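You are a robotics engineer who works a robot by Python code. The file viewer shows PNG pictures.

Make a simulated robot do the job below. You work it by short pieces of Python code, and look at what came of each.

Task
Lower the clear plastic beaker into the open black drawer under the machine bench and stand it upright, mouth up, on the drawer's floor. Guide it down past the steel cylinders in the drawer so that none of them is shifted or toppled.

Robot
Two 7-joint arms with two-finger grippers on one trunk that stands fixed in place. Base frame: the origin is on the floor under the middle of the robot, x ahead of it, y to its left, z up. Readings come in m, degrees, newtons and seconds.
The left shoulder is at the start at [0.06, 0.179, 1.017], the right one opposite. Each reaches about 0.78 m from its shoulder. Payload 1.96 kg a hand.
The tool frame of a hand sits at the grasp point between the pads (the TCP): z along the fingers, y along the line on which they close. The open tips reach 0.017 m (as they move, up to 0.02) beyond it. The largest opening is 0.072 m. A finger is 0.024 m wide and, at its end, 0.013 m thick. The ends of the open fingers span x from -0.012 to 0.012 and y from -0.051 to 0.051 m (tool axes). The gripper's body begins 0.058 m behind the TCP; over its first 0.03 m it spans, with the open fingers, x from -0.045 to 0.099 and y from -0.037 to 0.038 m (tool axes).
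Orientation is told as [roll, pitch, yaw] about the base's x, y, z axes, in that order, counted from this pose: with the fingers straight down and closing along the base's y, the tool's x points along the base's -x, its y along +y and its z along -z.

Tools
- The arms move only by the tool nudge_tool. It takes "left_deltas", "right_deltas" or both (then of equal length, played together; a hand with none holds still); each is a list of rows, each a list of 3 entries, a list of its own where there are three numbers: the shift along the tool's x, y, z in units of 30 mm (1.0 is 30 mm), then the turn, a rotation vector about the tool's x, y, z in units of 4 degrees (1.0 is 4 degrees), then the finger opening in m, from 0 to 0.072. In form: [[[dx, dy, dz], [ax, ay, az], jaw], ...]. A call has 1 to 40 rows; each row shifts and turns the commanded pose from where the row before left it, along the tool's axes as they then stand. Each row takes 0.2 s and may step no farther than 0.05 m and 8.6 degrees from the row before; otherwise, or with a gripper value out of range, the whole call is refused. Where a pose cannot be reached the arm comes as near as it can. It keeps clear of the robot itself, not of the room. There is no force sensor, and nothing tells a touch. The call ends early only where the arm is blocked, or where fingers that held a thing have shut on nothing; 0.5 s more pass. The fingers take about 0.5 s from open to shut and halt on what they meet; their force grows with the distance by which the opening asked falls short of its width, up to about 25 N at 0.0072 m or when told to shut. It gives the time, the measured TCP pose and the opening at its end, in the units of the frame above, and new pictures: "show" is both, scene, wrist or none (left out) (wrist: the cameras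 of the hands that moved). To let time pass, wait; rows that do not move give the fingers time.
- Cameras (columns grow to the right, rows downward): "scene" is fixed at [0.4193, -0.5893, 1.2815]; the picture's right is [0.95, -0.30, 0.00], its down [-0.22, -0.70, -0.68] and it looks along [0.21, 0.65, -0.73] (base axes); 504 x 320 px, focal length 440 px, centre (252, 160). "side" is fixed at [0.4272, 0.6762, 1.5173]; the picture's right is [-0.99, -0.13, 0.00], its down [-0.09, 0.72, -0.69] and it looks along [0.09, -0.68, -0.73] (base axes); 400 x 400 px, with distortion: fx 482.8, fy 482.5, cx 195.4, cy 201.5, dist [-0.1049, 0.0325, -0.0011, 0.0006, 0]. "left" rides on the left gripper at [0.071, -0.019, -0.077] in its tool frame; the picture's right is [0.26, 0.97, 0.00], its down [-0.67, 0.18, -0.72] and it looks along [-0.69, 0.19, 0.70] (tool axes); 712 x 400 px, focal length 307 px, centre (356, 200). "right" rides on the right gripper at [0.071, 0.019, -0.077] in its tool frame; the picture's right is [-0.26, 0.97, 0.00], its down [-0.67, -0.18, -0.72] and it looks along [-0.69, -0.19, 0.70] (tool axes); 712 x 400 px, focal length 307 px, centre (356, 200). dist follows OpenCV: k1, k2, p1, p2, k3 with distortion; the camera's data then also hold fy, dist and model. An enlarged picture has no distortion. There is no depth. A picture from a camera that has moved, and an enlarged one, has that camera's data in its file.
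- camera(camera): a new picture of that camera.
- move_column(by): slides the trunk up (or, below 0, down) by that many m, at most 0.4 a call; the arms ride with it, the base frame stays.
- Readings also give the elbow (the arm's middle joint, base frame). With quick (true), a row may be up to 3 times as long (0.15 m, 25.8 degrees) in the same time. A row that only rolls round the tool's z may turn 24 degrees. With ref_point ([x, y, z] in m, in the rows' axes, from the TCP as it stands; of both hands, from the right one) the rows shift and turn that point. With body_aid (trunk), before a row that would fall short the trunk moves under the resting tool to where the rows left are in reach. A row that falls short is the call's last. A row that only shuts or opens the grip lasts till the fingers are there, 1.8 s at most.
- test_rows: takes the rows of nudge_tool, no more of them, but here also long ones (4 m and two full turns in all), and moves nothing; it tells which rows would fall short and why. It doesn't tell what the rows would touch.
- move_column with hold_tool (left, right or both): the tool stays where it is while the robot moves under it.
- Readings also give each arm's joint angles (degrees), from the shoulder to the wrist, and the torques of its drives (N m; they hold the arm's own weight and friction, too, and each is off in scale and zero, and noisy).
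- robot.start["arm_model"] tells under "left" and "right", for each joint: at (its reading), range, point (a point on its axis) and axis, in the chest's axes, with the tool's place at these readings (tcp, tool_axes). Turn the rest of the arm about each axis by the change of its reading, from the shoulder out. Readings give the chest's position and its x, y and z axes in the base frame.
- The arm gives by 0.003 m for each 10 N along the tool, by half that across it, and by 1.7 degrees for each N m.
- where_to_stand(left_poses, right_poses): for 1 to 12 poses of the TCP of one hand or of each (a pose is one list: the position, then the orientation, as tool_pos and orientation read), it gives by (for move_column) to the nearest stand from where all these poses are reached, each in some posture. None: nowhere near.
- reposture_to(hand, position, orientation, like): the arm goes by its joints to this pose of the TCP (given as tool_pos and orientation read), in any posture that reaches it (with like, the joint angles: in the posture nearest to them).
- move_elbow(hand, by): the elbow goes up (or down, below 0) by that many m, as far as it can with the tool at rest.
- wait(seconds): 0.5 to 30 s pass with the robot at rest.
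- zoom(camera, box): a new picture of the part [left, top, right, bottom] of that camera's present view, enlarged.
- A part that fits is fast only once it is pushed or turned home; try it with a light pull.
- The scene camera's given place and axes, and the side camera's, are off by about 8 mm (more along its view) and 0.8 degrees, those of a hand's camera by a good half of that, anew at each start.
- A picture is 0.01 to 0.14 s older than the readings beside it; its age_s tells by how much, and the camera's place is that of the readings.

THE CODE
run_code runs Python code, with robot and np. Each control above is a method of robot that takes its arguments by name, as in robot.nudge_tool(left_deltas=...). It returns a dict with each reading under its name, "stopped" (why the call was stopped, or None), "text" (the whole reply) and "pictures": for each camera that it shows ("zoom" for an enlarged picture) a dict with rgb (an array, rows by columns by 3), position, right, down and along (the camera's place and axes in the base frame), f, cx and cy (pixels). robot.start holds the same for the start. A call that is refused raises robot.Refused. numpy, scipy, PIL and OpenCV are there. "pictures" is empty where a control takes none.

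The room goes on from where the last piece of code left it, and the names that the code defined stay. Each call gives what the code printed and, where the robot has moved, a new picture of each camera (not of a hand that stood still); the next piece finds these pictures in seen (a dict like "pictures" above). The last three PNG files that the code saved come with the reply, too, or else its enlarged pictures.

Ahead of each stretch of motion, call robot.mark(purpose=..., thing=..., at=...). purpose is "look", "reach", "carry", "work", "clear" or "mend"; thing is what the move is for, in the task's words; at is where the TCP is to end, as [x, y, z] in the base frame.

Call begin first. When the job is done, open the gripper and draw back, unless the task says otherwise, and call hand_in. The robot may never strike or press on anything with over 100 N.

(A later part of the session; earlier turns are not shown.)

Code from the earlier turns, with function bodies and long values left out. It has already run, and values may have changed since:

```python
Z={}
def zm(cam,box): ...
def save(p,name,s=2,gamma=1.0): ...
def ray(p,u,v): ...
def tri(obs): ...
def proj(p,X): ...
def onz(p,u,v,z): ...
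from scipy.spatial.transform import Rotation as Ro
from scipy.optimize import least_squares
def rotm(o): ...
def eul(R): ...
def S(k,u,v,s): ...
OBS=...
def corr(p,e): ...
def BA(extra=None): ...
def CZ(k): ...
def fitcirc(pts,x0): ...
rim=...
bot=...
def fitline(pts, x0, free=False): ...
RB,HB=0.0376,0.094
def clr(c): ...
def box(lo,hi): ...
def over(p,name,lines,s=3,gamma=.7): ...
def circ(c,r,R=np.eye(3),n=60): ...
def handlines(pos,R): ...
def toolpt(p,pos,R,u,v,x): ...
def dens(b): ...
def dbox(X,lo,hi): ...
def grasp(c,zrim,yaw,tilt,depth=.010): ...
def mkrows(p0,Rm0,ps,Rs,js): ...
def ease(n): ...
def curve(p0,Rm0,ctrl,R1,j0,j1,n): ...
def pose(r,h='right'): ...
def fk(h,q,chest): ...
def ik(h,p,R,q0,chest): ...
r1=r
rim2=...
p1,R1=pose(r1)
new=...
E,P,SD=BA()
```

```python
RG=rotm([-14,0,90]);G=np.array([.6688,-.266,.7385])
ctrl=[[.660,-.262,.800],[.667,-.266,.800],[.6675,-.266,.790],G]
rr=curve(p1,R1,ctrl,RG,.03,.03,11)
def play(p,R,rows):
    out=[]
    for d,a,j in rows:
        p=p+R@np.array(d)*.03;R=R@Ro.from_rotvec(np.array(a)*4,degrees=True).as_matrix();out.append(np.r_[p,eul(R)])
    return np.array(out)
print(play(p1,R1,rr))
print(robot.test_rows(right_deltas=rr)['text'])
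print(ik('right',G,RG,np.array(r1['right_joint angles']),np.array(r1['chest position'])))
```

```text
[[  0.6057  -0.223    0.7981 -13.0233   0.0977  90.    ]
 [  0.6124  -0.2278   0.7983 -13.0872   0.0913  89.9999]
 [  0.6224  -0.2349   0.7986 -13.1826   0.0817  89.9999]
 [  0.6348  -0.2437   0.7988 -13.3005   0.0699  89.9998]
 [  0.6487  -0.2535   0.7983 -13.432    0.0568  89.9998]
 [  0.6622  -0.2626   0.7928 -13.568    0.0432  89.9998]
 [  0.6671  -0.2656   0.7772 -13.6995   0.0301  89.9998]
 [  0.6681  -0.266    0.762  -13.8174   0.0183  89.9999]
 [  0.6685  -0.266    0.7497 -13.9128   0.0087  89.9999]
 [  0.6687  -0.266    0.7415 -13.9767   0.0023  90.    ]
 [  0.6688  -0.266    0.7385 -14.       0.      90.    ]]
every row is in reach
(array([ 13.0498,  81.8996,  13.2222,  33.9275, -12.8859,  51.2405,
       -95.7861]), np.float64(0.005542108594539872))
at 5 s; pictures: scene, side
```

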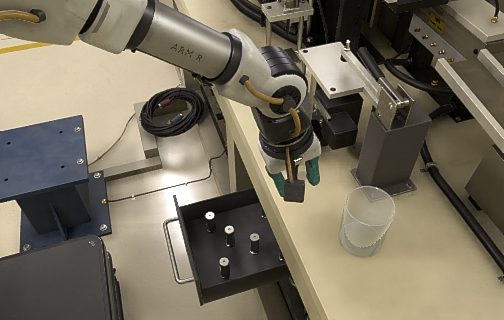

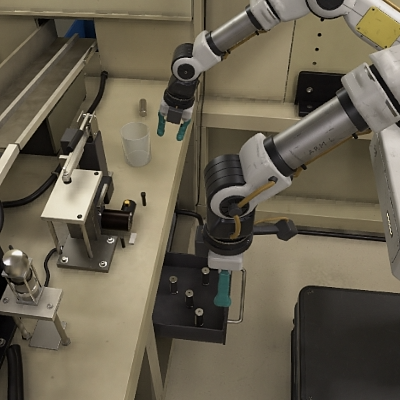

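```python
robot.mark(purpose='reach',thing='clear plastic beaker',at=G.tolist())
r=robot.nudge_tool(right_deltas=curve(p1,R1,[[.662,-.262,.802],[.667,-.266,.786]],RG,.03,.03,6))
print(r['text']);r2=r
```

```text
time: 6.5
left_tool_pos: [0.4391, 0.245, 0.8992]
left_orientation: [-0.1, 0.1, -0.1]
left_opening: 0.0719
left_joint angles: [4.8, 18.7, -5.8, 110.9, 2.4, 50.4, -11.8]
left_joint torques: [0.12, -9.44, -0.37, -5.05, -0.02, 0.11, 0.0]
left_elbow: [0.1769, 0.1904, 1.262]
right_tool_pos: [0.6679, -0.264, 0.7862]
right_orientation: [-13.9, -0.1, 90.2]
right_opening: 0.0301
right_joint angles: [14.0, 72.4, 13.7, 42.7, -12.9, 52.1, -94.7]
right_joint torques: [-0.49, -13.04, 2.03, -4.32, -0.1, -0.32, -0.08]
right_elbow: [0.322, -0.2367, 1.068]
right joints allow a turn about the tool's z of: [280.0, -80.0]
trunk travel left (down, up): [-0.562, 0.428]
chest position: [0.002, -0.0, 1.0162]
chest axes: [[1.0, 0.0, -0.0025], [0.0, 1.0, 0.0002], [0.0025, -0.0002, 1.0]]
at 7 s; pictures: scene, right, side
```

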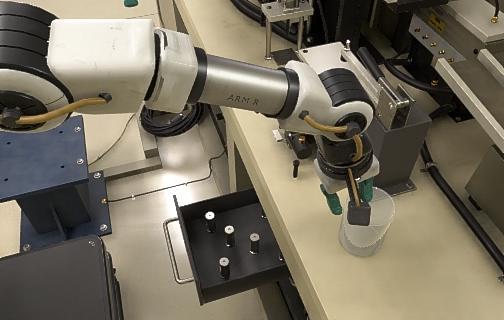

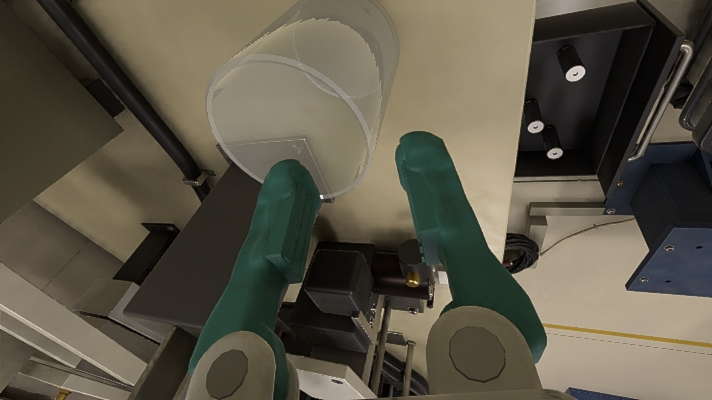

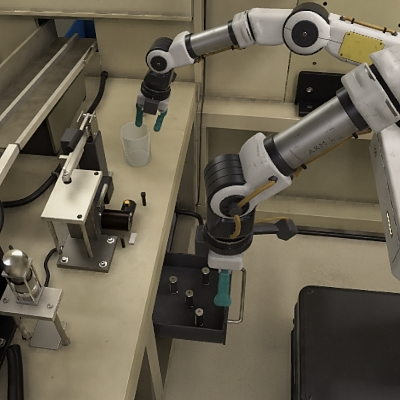

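```python
Z['r_b3']=seen['right']
BC=np.array([.7064,-.266])
over(CZ('r_b3'),'a.png',[circ(np.r_[BC,.7555],.0377),circ(np.r_[BC,.663],.0358)],2)
```

```text
at 7 s; pictures: a.png
```

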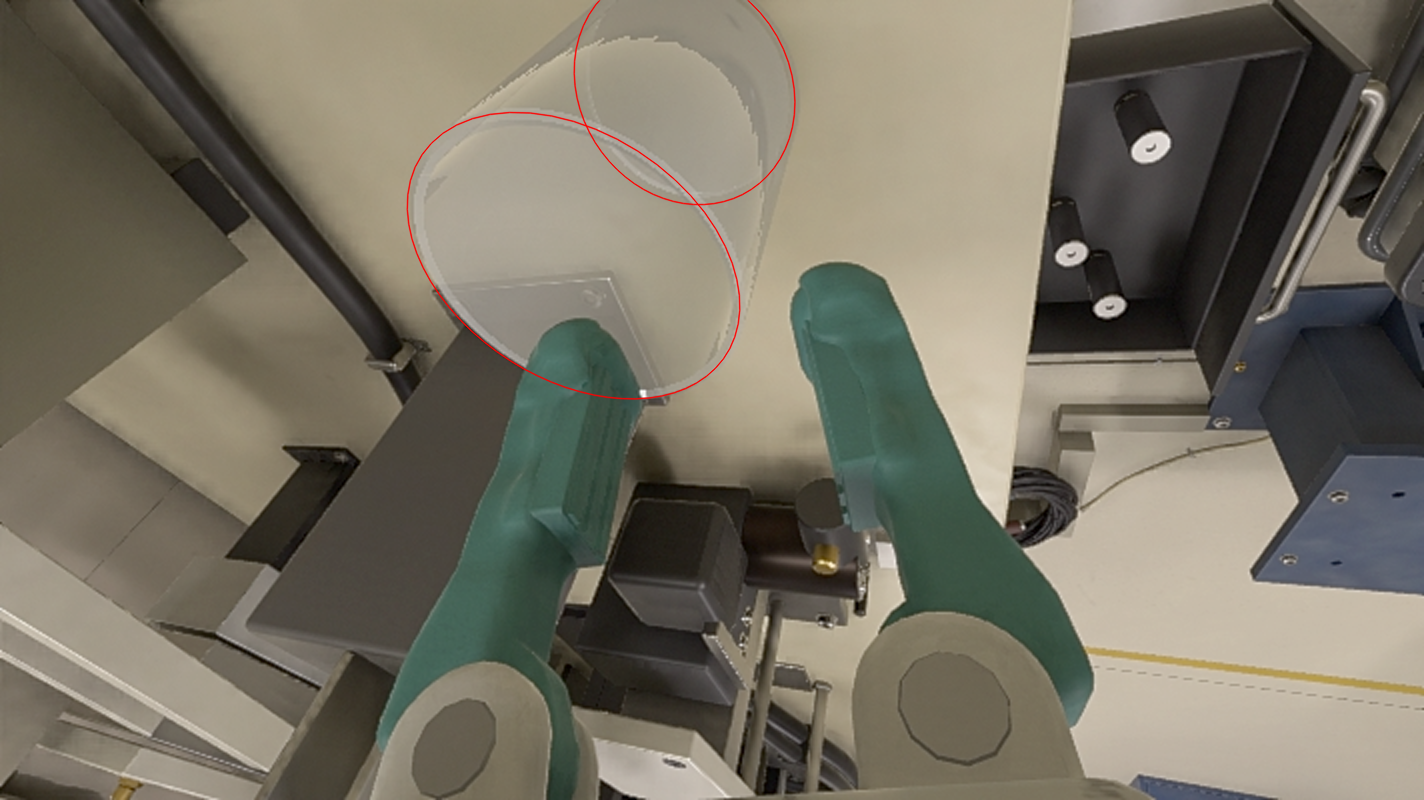

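```python
robot.mark(purpose='reach',thing='clear plastic beaker',at=G.tolist())
rows=curve(np.array([.6677,-.265,.786]),RG,[G],RG,.03,.03,5)+[[[0,0,0],[0,0,0],0.0]]
r=robot.nudge_tool(right_deltas=rows)
print(r['text']);r3=r
Z['d_b4']=zm('side',[105,95,185,175]);save(Z['d_b4'],'a.png',2,.8)
Z['r_b4']=robot.camera(camera='right')['pictures']['right']
over(CZ('r_b4'),'b.png',[circ(np.r_[BC,.7555],.0377),circ(np.r_[BC,.663],.0358)],2)
```

```text
time: 8.8
left_tool_pos: [0.4392, 0.2451, 0.8991]
left_orientation: [-0.1, 0.1, -0.1]
left_opening: 0.0719
left_joint angles: [4.8, 18.7, -5.8, 110.9, 2.4, 50.4, -11.8]
left_joint torques: [0.11, -9.96, -0.5, -5.13, 0.01, 0.06, 0.01]
left_elbow: [0.1769, 0.1904, 1.262]
right_tool_pos: [0.6684, -0.2643, 0.7386]
right_orientation: [-13.8, -0.2, 90.1]
right_opening: 0.0042
right_joint angles: [13.2, 80.4, 13.4, 36.4, -13.1, 50.4, -95.3]
right_joint torques: [-0.83, -13.23, 2.48, -4.67, -0.03, -0.32, -0.1]
right_elbow: [0.3268, -0.2335, 1.0303]
right joints allow a turn about the tool's z of: [280.0, -80.0]
trunk travel left (down, up): [-0.562, 0.428]
chest position: [0.0021, -0.0, 1.0162]
chest axes: [[1.0, 0.0, -0.0026], [0.0, 1.0, 0.0002], [0.0026, -0.0002, 1.0]]
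at 9 s; pictures: scene, right, side, a.png, b.png
```

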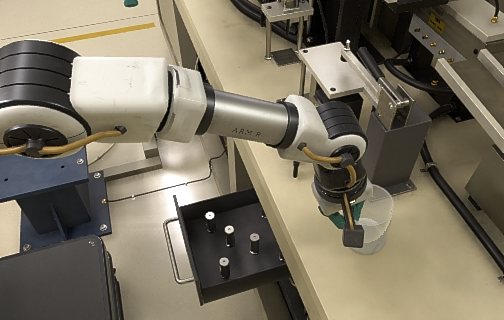

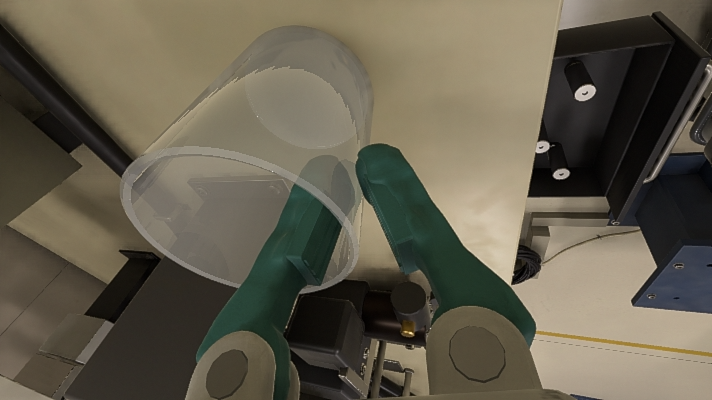

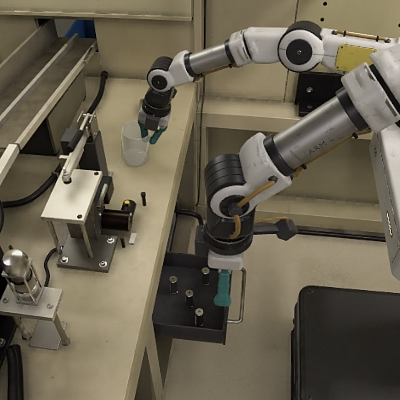

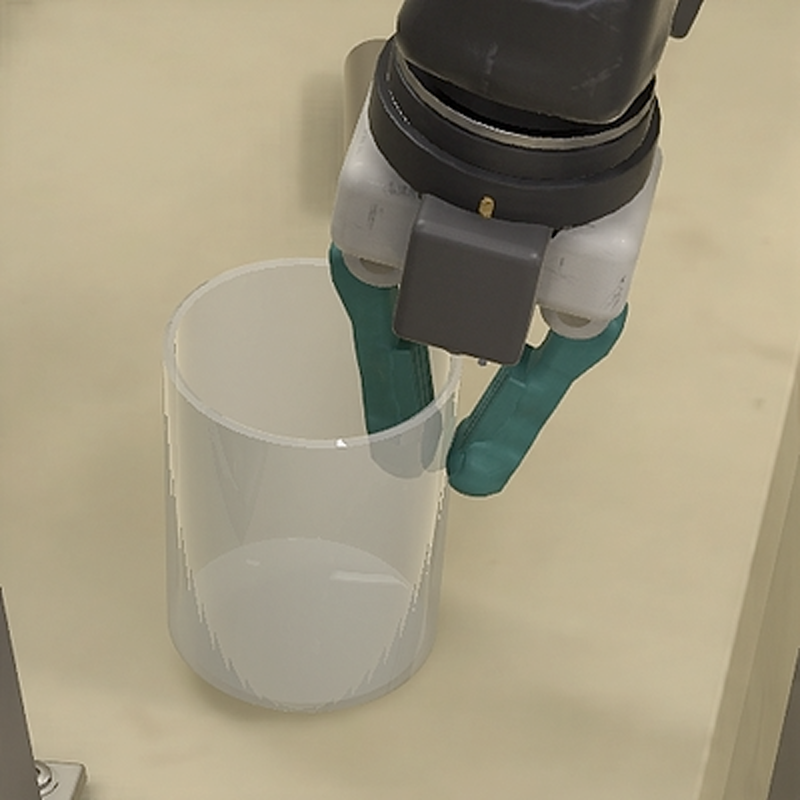

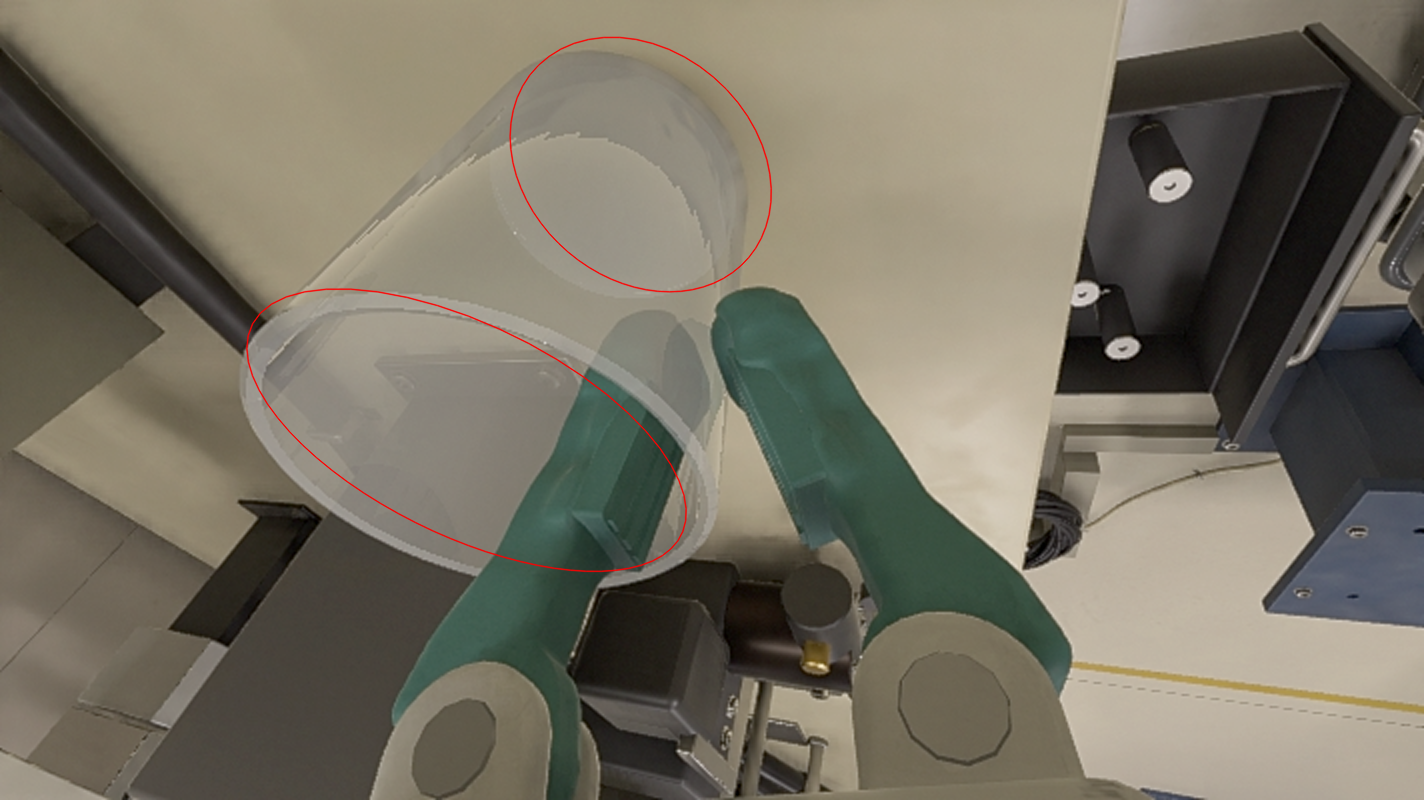

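```python
RT,RBo,HH=.0376,.0356,.0918
def bpose(x):
    R=Ro.from_rotvec([x[3],x[4],0],degrees=True).as_matrix();return x[:3],x[:3]-R[:,2]*HH,R
def fitb(rimp,botp,x0):
    def res(x):
        t,b,R=bpose(x);r=[]
        for pts,c,rad in ((rimp,t,RT),(botp,b,RBo)):
            C=circ(c,rad,R,721)
            for k,u,v in pts:
                Q=proj(CZ(k),C);i=np.argmin(np.linalg.norm(Q[:-1]-[u,v],axis=1));d=Q[i+1]-Q[i];d/=np.linalg.norm(d);e=Q[i]-[u,v]
                r.append(d[0]*e[1]-d[1]*e[0])
        return r
    s=least_squares(res,np.array(x0,float),x_scale=[.001]*3+[1,1]);return s.x,np.abs(s.fun).max()
def blines(x):
    t,b,R=bpose(x);return [circ(t,RT,R),circ(b,RBo,R)]
rimp=[S('r_b4',*a,2) for a in [(240,385),(375,292),(718,500),(350,522),(550,333),(660,572),(680,425)]]+[S('d_b4',*a,2) for a in [(164,357),(320,448),(300,258),(462,360)]]
botp=[S('r_b4',*a,2) for a in [(590,50),(747,200),(690,95),(530,70)]]+[S('d_b4',*a,2) for a in [(300,712),(168,625),(441,615),(390,690),(210,690)]]
xb,e=fitb(rimp,botp,[.706,-.266,.757,0,-5]);print(xb,e)
over(CZ('r_b4'),'b.png',blines(xb),2);over(CZ('d_b4'),'a.png',blines(xb),2)
```

```text
[ 0.7017 -0.2663  0.7584  0.7872 -7.2459] 2.8280196513696096
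at 9 s; pictures: b.png, a.png
```

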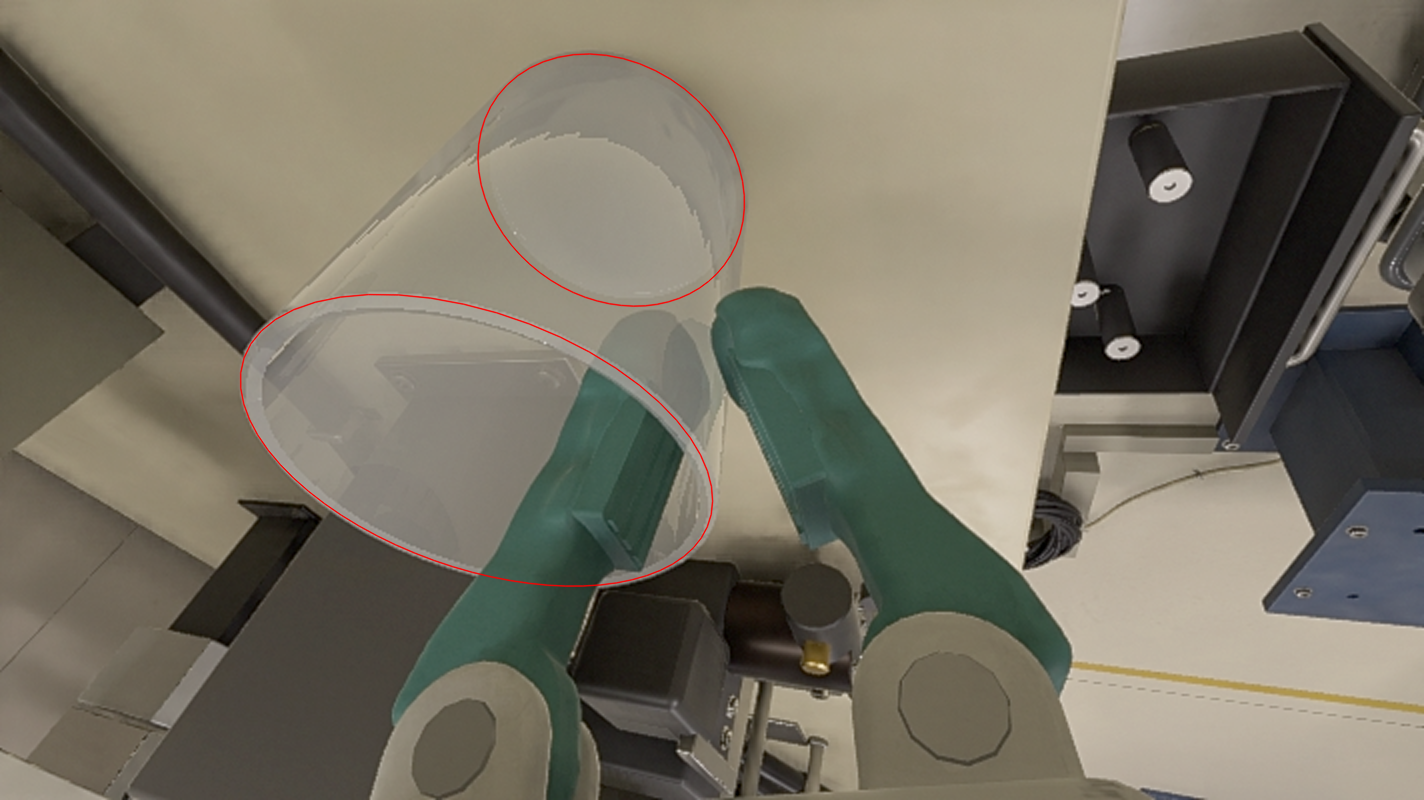

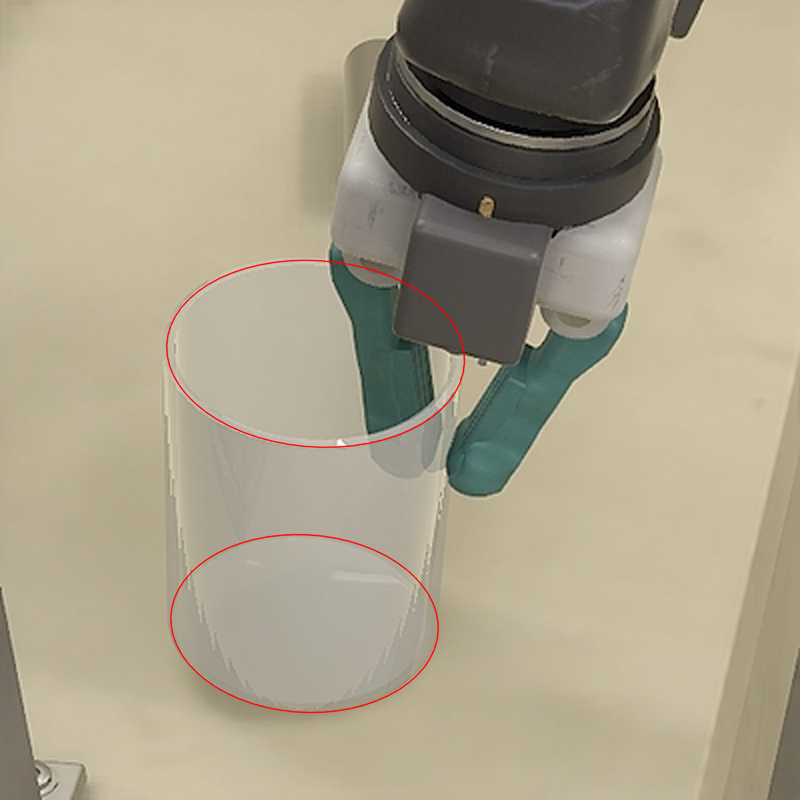

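```python
p3,R3=pose(r3)
t,b,Rb=bpose(xb);TH=R3.T@(t-p3);RH=R3.T@Rb
robot.mark(purpose='carry',thing='clear plastic beaker',at=[.547,.024,.436])
RC=rotm([-8,0,90]);L1=G+[-.02,.003,.035]
r=robot.nudge_tool(right_deltas=curve(G,RG,[G+[-.002,0,.022],L1],RC,0,0,5))
print(r['text']);r4=r
def inhand(r):
    p,R=pose(r);Rw=R@RH;z=Rw[:,2]
    return np.r_[p+R@TH,np.degrees(-np.arcsin(z[1])),np.degrees(np.arcsin(z[0]))]
print(inhand(r))
Z['d_b5']=zm('side',[110,85,190,165])
Z['r_b5']=robot.camera(camera='right')['pictures']['right']
over(CZ('r_b5'),'b.png',blines(inhand(r)),2);over(CZ('d_b5'),'a.png',blines(inhand(r)),2)
```

```text
time: 10.0
left_tool_pos: [0.4391, 0.245, 0.8993]
left_orientation: [-0.1, 0.1, -0.1]
left_opening: 0.0719
left_joint angles: [4.8, 18.7, -5.8, 110.9, 2.3, 50.6, -11.7]
left_joint torques: [0.14, -9.67, -0.09, -5.19, 0.02, 0.04, -0.03]
left_elbow: [0.18, 0.1914, 1.2604]
right_tool_pos: [0.656, -0.2615, 0.7636]
right_orientation: [-10.2, -0.2, 89.9]
right_opening: 0.0042
right_joint angles: [9.0, 74.3, 1.5, 41.4, 0.3, 54.1, -98.9]
right_joint torques: [-0.47, -12.67, 1.23, -4.83, -0.12, -0.19, -0.08]
right_elbow: [0.3245, -0.2207, 1.0548]
right hand out of reach, approached as far as the arm can: row 4 (row 4: joint 6 at its end (1 is at the shoulder); short by 0.007 m and 1.0 degrees)
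right joints allow a turn about the tool's z of: [270.0, -80.0]
trunk travel left (down, up): [-0.562, 0.428]
chest position: [0.002, -0.0007, 1.0157]
chest axes: [[1.0, 0.0, -0.0025], [0.0, 1.0, 0.0002], [0.0025, -0.0002, 1.0]]
[ 0.6905 -0.2636  0.7813  0.7673 -3.6485]
at 10 s; pictures: scene, right, side, b.png, a.png
```

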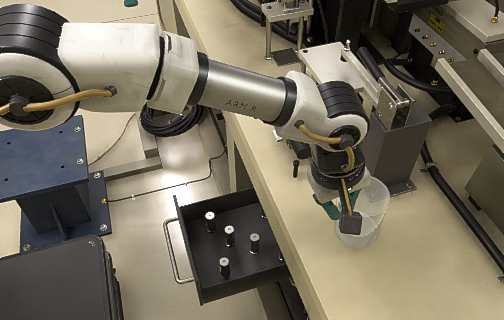

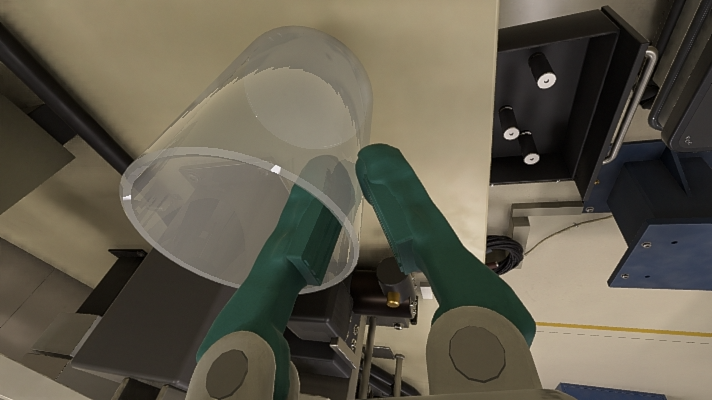

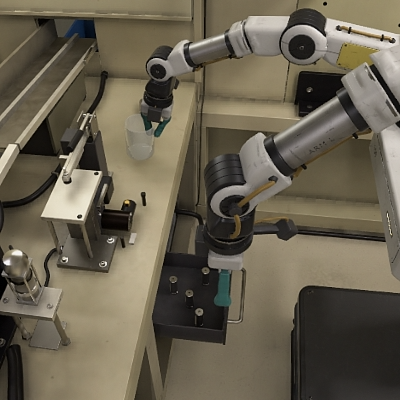

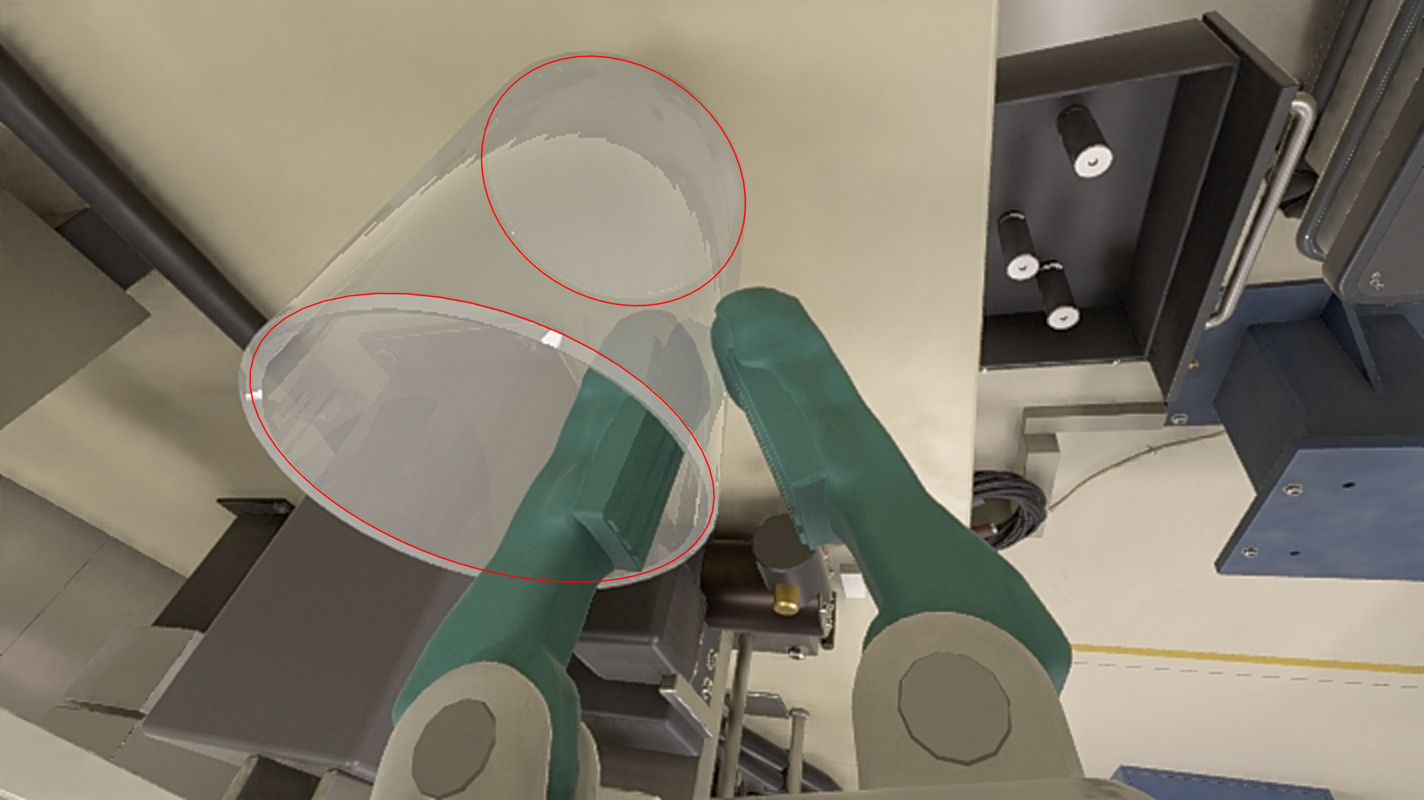

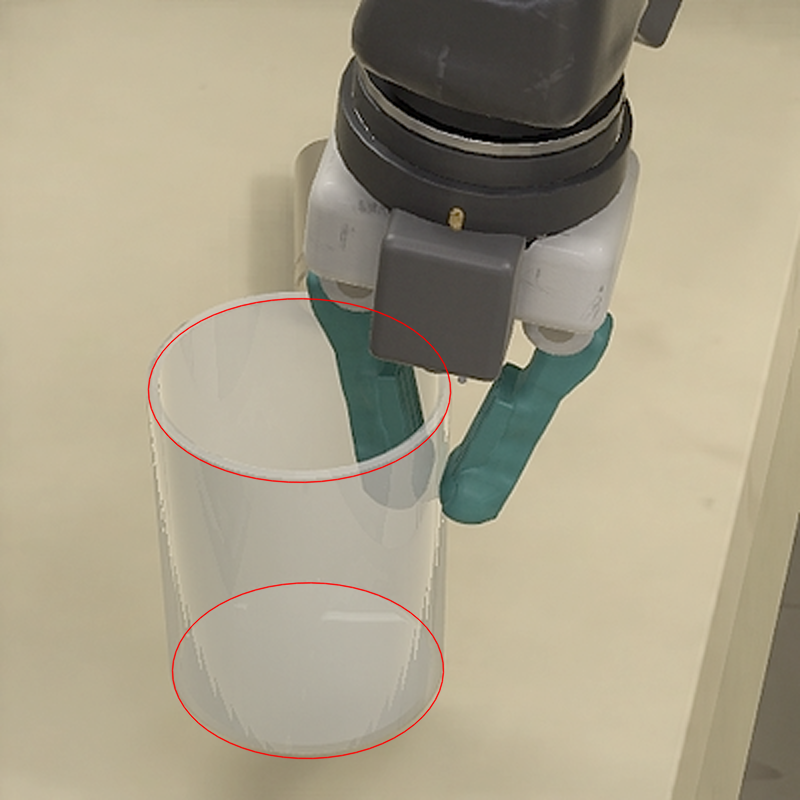

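```python
p4,R4=pose(r4)
RC=rotm([-6.8,0.4,90]);print('axis',(RC@RH)[:,2],'rim off',RC@TH)
W1=np.array([.505,.025,.765])
rows=curve(p4,R4,[[.50,-.26,.772],W1],RC,0,0,14)
tr=play(p4,R4,rows);print('bolt gap',min(np.linalg.norm(tr[:,:2]+[.037,0]-P['bolt'][:2],axis=1))-RB-.006)
tt=robot.test_rows(right_deltas=rows)['text'];print(tt)
if tt.startswith('every row'):
    robot.mark(purpose='carry',thing='clear plastic beaker',at=[.547,.024,.436])
    r=robot.nudge_tool(right_deltas=rows);print(r['text']);r5=r;print(inhand(r))
```

```text
axis [-0.0043 -0.003   1.    ] rim off [ 0.0355 -0.0019  0.0157]
bolt gap 0.0599312850100163
every row is in reach
time: 13.2
left_tool_pos: [0.4391, 0.2459, 0.899]
left_orientation: [-0.1, 0.1, -0.1]
left_opening: 0.0719
left_joint angles: [4.8, 18.8, -5.8, 110.8, 2.4, 50.5, -11.7]
left_joint torques: [0.05, -9.71, -0.23, -5.06, -0.02, 0.04, -0.02]
left_elbow: [0.178, 0.1924, 1.2588]
right_tool_pos: [0.5016, 0.0237, 0.765]
right_orientation: [-6.3, 0.7, 90.2]
right_opening: 0.0042
right_joint angles: [-28.6, 50.4, -3.6, 87.3, -1.2, 36.8, -62.9]
right_joint torques: [-0.87, -10.66, 0.33, -3.51, -0.07, -0.07, -0.1]
right_elbow: [0.2604, -0.0729, 1.1619]
right joints allow a turn about the tool's z of: [270.0, -140.0]
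trunk travel left (down, up): [-0.562, 0.428]
chest position: [0.0017, 0.0006, 1.0157]
chest axes: [[1.0, 0.0, -0.002], [0.0, 1.0, -0.0007], [0.002, 0.0007, 1.0]]
[ 0.5372  0.022   0.7804 -0.1268  0.2522]
at 13 s; pictures: scene, right, side
```

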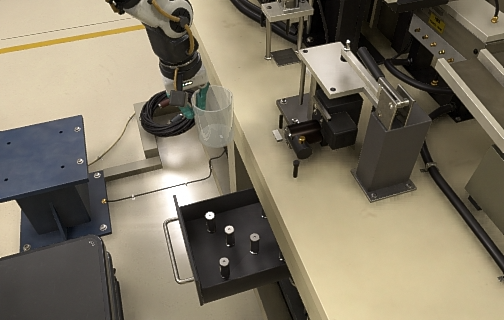

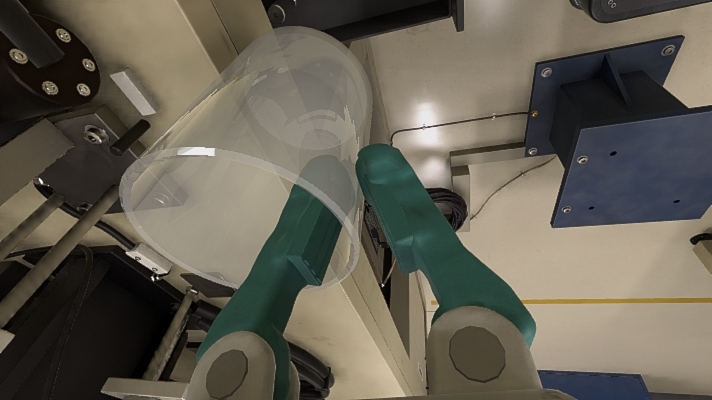

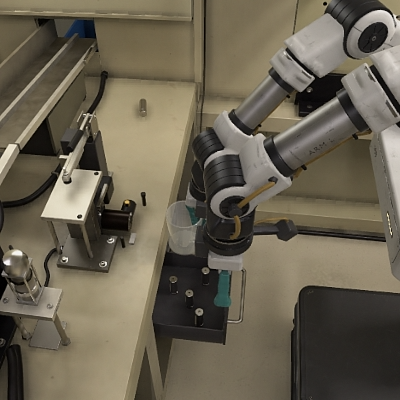

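```python
robot.mark(purpose='carry',thing='clear plastic beaker',at=[.547,.024,.436])
r=robot.move_column(by=-.22);print(r['text']);r6=r;print(inhand(r))
Z['s_6']=zm('scene',[130,60,330,290]);Z['l_6']=zm('left',[40,0,300,150])
save(Z['s_6'],'a.png',3,.7);save(Z['l_6'],'b.png',2,.7)
```

```text
time: 16.5
left_tool_pos: [0.4383, 0.2448, 0.6805]
left_orientation: [-0.1, 0.1, -0.1]
left_opening: 0.0719
left_joint angles: [4.6, 18.9, -6.0, 110.8, 2.5, 50.4, -11.8]
left_joint torques: [0.11, -9.46, -0.12, -4.77, -0.01, -0.01, 0.0]
left_elbow: [0.1804, 0.193, 1.0416]
right_tool_pos: [0.5018, 0.0235, 0.5449]
right_orientation: [-6.3, 0.7, 90.2]
right_opening: 0.0042
right_joint angles: [-29.2, 50.6, -4.4, 87.1, -0.2, 36.8, -63.5]
right_joint torques: [-1.3, -11.13, -0.08, -3.49, -0.13, -0.17, -0.05]
right_elbow: [0.2655, -0.0662, 0.9418]
trunk travel left (down, up): [-0.342, 0.648]
chest position: [0.0005, 0.0006, 0.7969]
chest axes: [[1.0, 0.0, -0.0021], [0.0, 1.0, -0.0008], [0.0021, 0.0008, 1.0]]
[ 0.5374  0.0218  0.5603 -0.1268  0.2522]
at 17 s; pictures: scene, right, left, side, a.png, b.png
```

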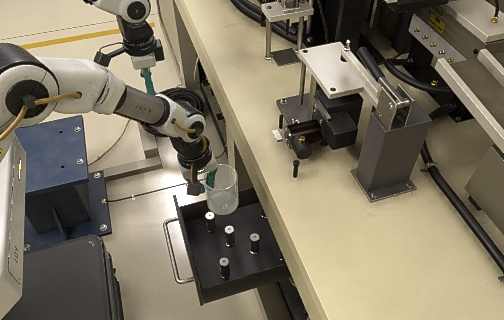

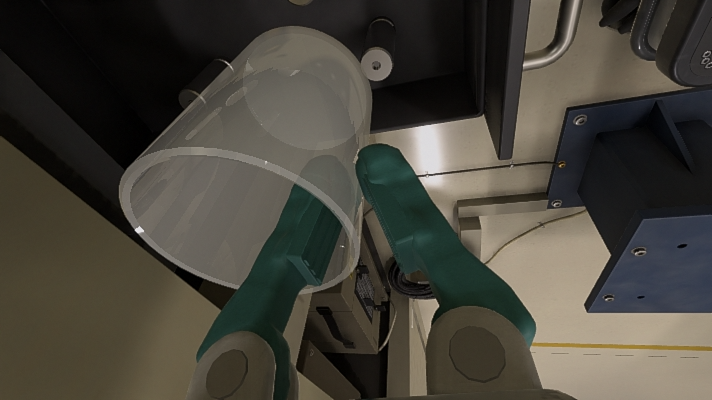

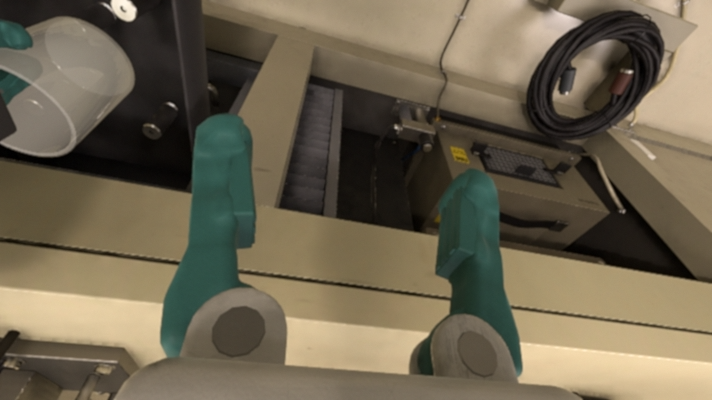

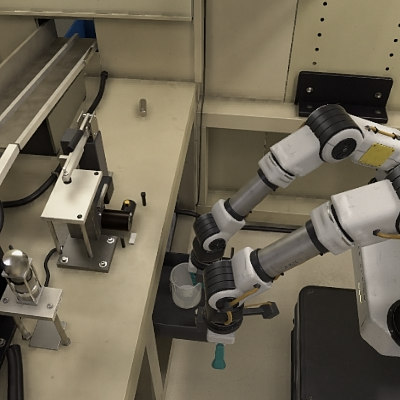

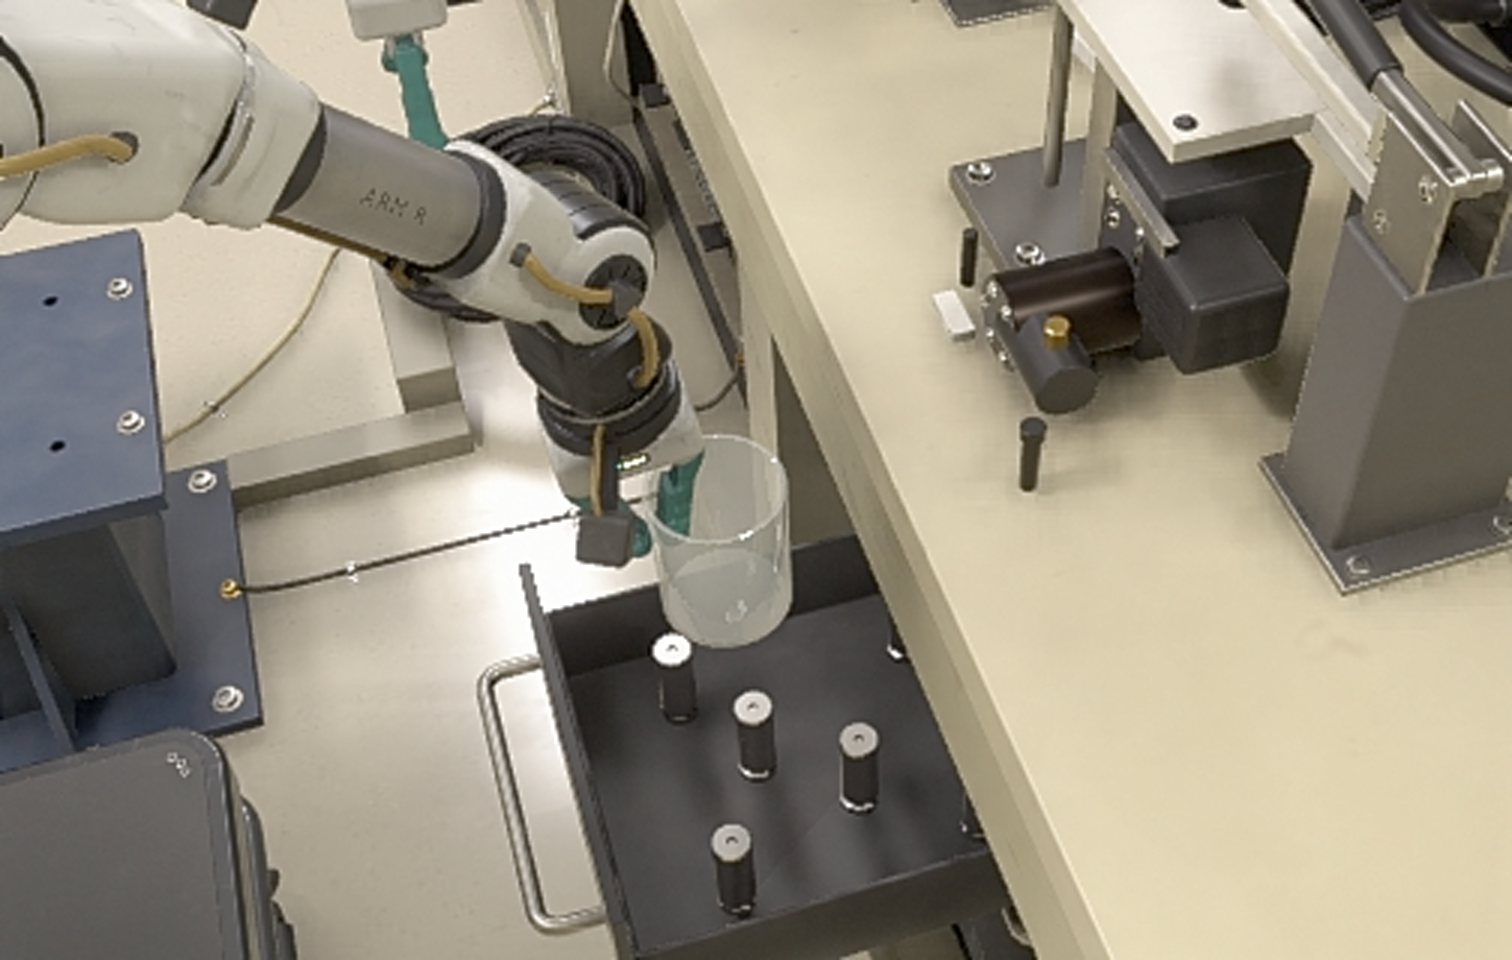

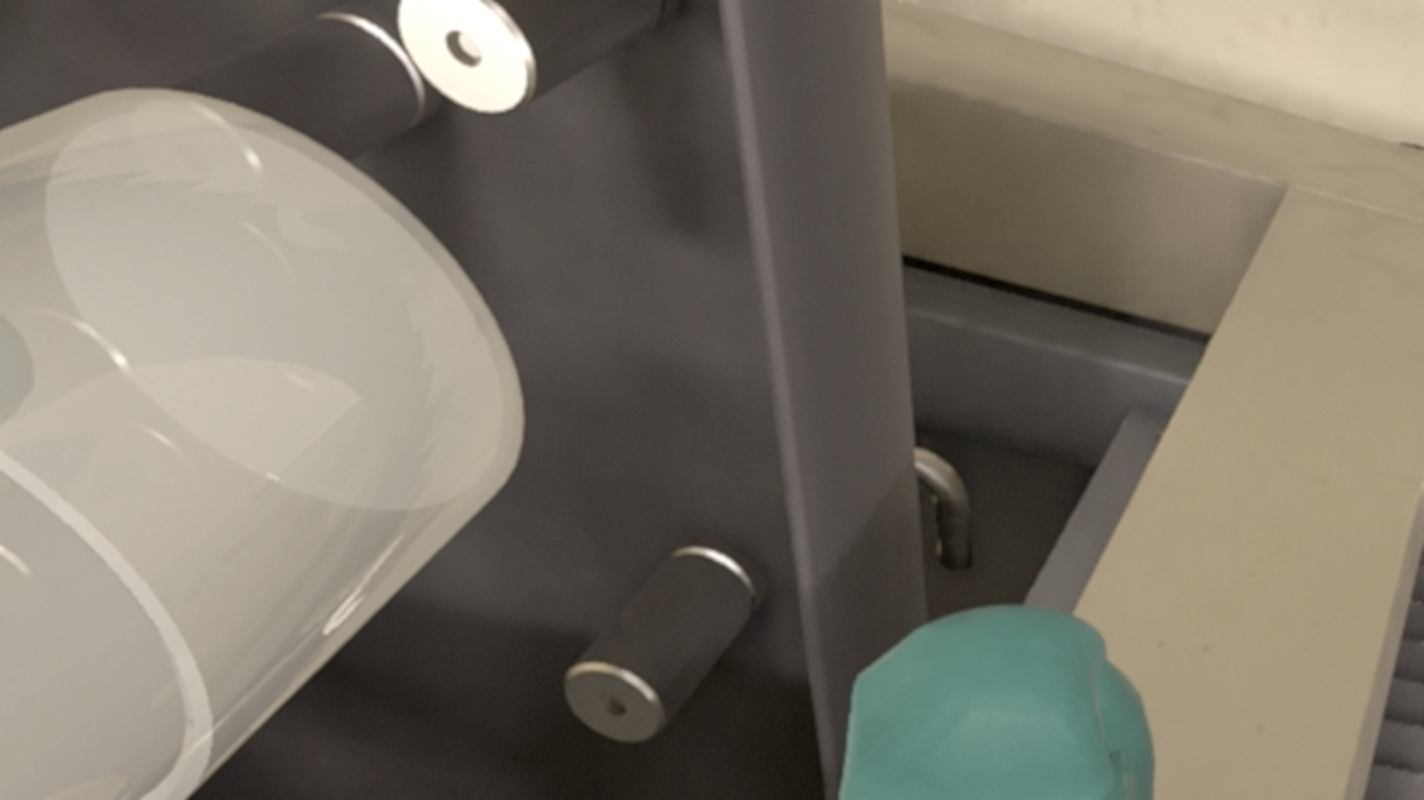

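```python
Z['r_6']=seen['right'];Z['l_6f']=seen['left']
new={'A':[S('l_6',464,47,2),('r_6',376.5,65.5)],'F':[S('l_6',613,703,2)]}
for k,o in new.items():
    for a,u,v in o: print(k,a,proj(CZ(a),P[k])-[u,v])
    OBS[k]+=o
E,P,SD=BA();print(E)
for k in 'ABCDEF': print(k,P[k],SD[k])
def scenel(zf=.3595):
    L=[]
    for k in 'ABCDEF': L+=[circ(P[k],.0106),circ(np.r_[P[k][:2],zf],.0106)]
    L+=[np.linspace([.5995,-.04,.556],[.5995,.4,.556],30),np.linspace([.445,.076,zf],[.7,.076,zf],9),np.linspace([.445,.076,.4225],[.7,.076,.4225],9)]
    return L
def wristl(r):
    q=np.array(r['right_joint angles']);c=np.array(r['chest position']);p,R=pose(r)
    a,A,pts=fk('right',q,c);q2=q.copy();q2[5]+=1;ax=Ro.from_matrix(fk('right',q2,c)[1]@A.T).as_rotvec();ax/=np.linalg.norm(ax)
    w=p+R@[0,0,-.188];u=np.cross(ax,[0,0,1]);u/=np.linalg.norm(u);B=np.stack([u,np.cross(ax,u),ax],1)
    return [circ(w+ax*s,rad,B) for s,rad in ((-.035,.034),(.035,.034),(-.052,.01),(.052,.01))]
print('wrist max x',[l[:,0].max() for l in wristl(r6)])
over(CZ('s_6'),'a.png',scenel()+blines(inhand(r6))+wristl(r6),3)
over(CZ('l_6f'),'b.png',scenel()+blines(inhand(r6)),2)
over(CZ('r_6'),'c.png',scenel()+blines(inhand(r6)),2,.55)
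```

```text
A l_6 [-4.1185 -0.2814]
A r_6 [-0.2581  2.3731]
F l_6 [-3.4031 -0.877 ]
cost 16.402943858194 144 1.8449410393068737
[[ 0.0008 -0.0043 -0.0071 -0.0029 -0.0043  0.0118]
 [ 0.0014 -0.0017  0.0052  0.0005 -0.0056  0.004 ]
 [ 0.0006 -0.0027  0.0037  0.0008  0.0027 -0.004 ]
 [-0.0011 -0.0008 -0.0046 -0.0038  0.0081 -0.0022]]
A [0.5047 0.0326 0.4198] [0.0004 0.0004 0.002 ]
B [ 0.5384 -0.0201  0.42  ] [0.0004 0.0004 0.002 ]
C [ 0.588 -0.059  0.42 ] [0.0004 0.0004 0.002 ]
D [ 0.5037 -0.0981  0.4199] [0.0004 0.0004 0.002 ]
E [ 0.6479 -0.0977  0.4199] [0.0005 0.0005 0.002 ]
F [0.6478 0.032  0.4199] [0.0005 0.0005 0.002 ]
wrist max x [np.float64(0.5271890490136916), np.float64(0.49596579421336756), np.float64(0.5133022051279138), np.float64(0.4669133694245753)]
at 17 s; pictures: a.png, b.png, c.png
```

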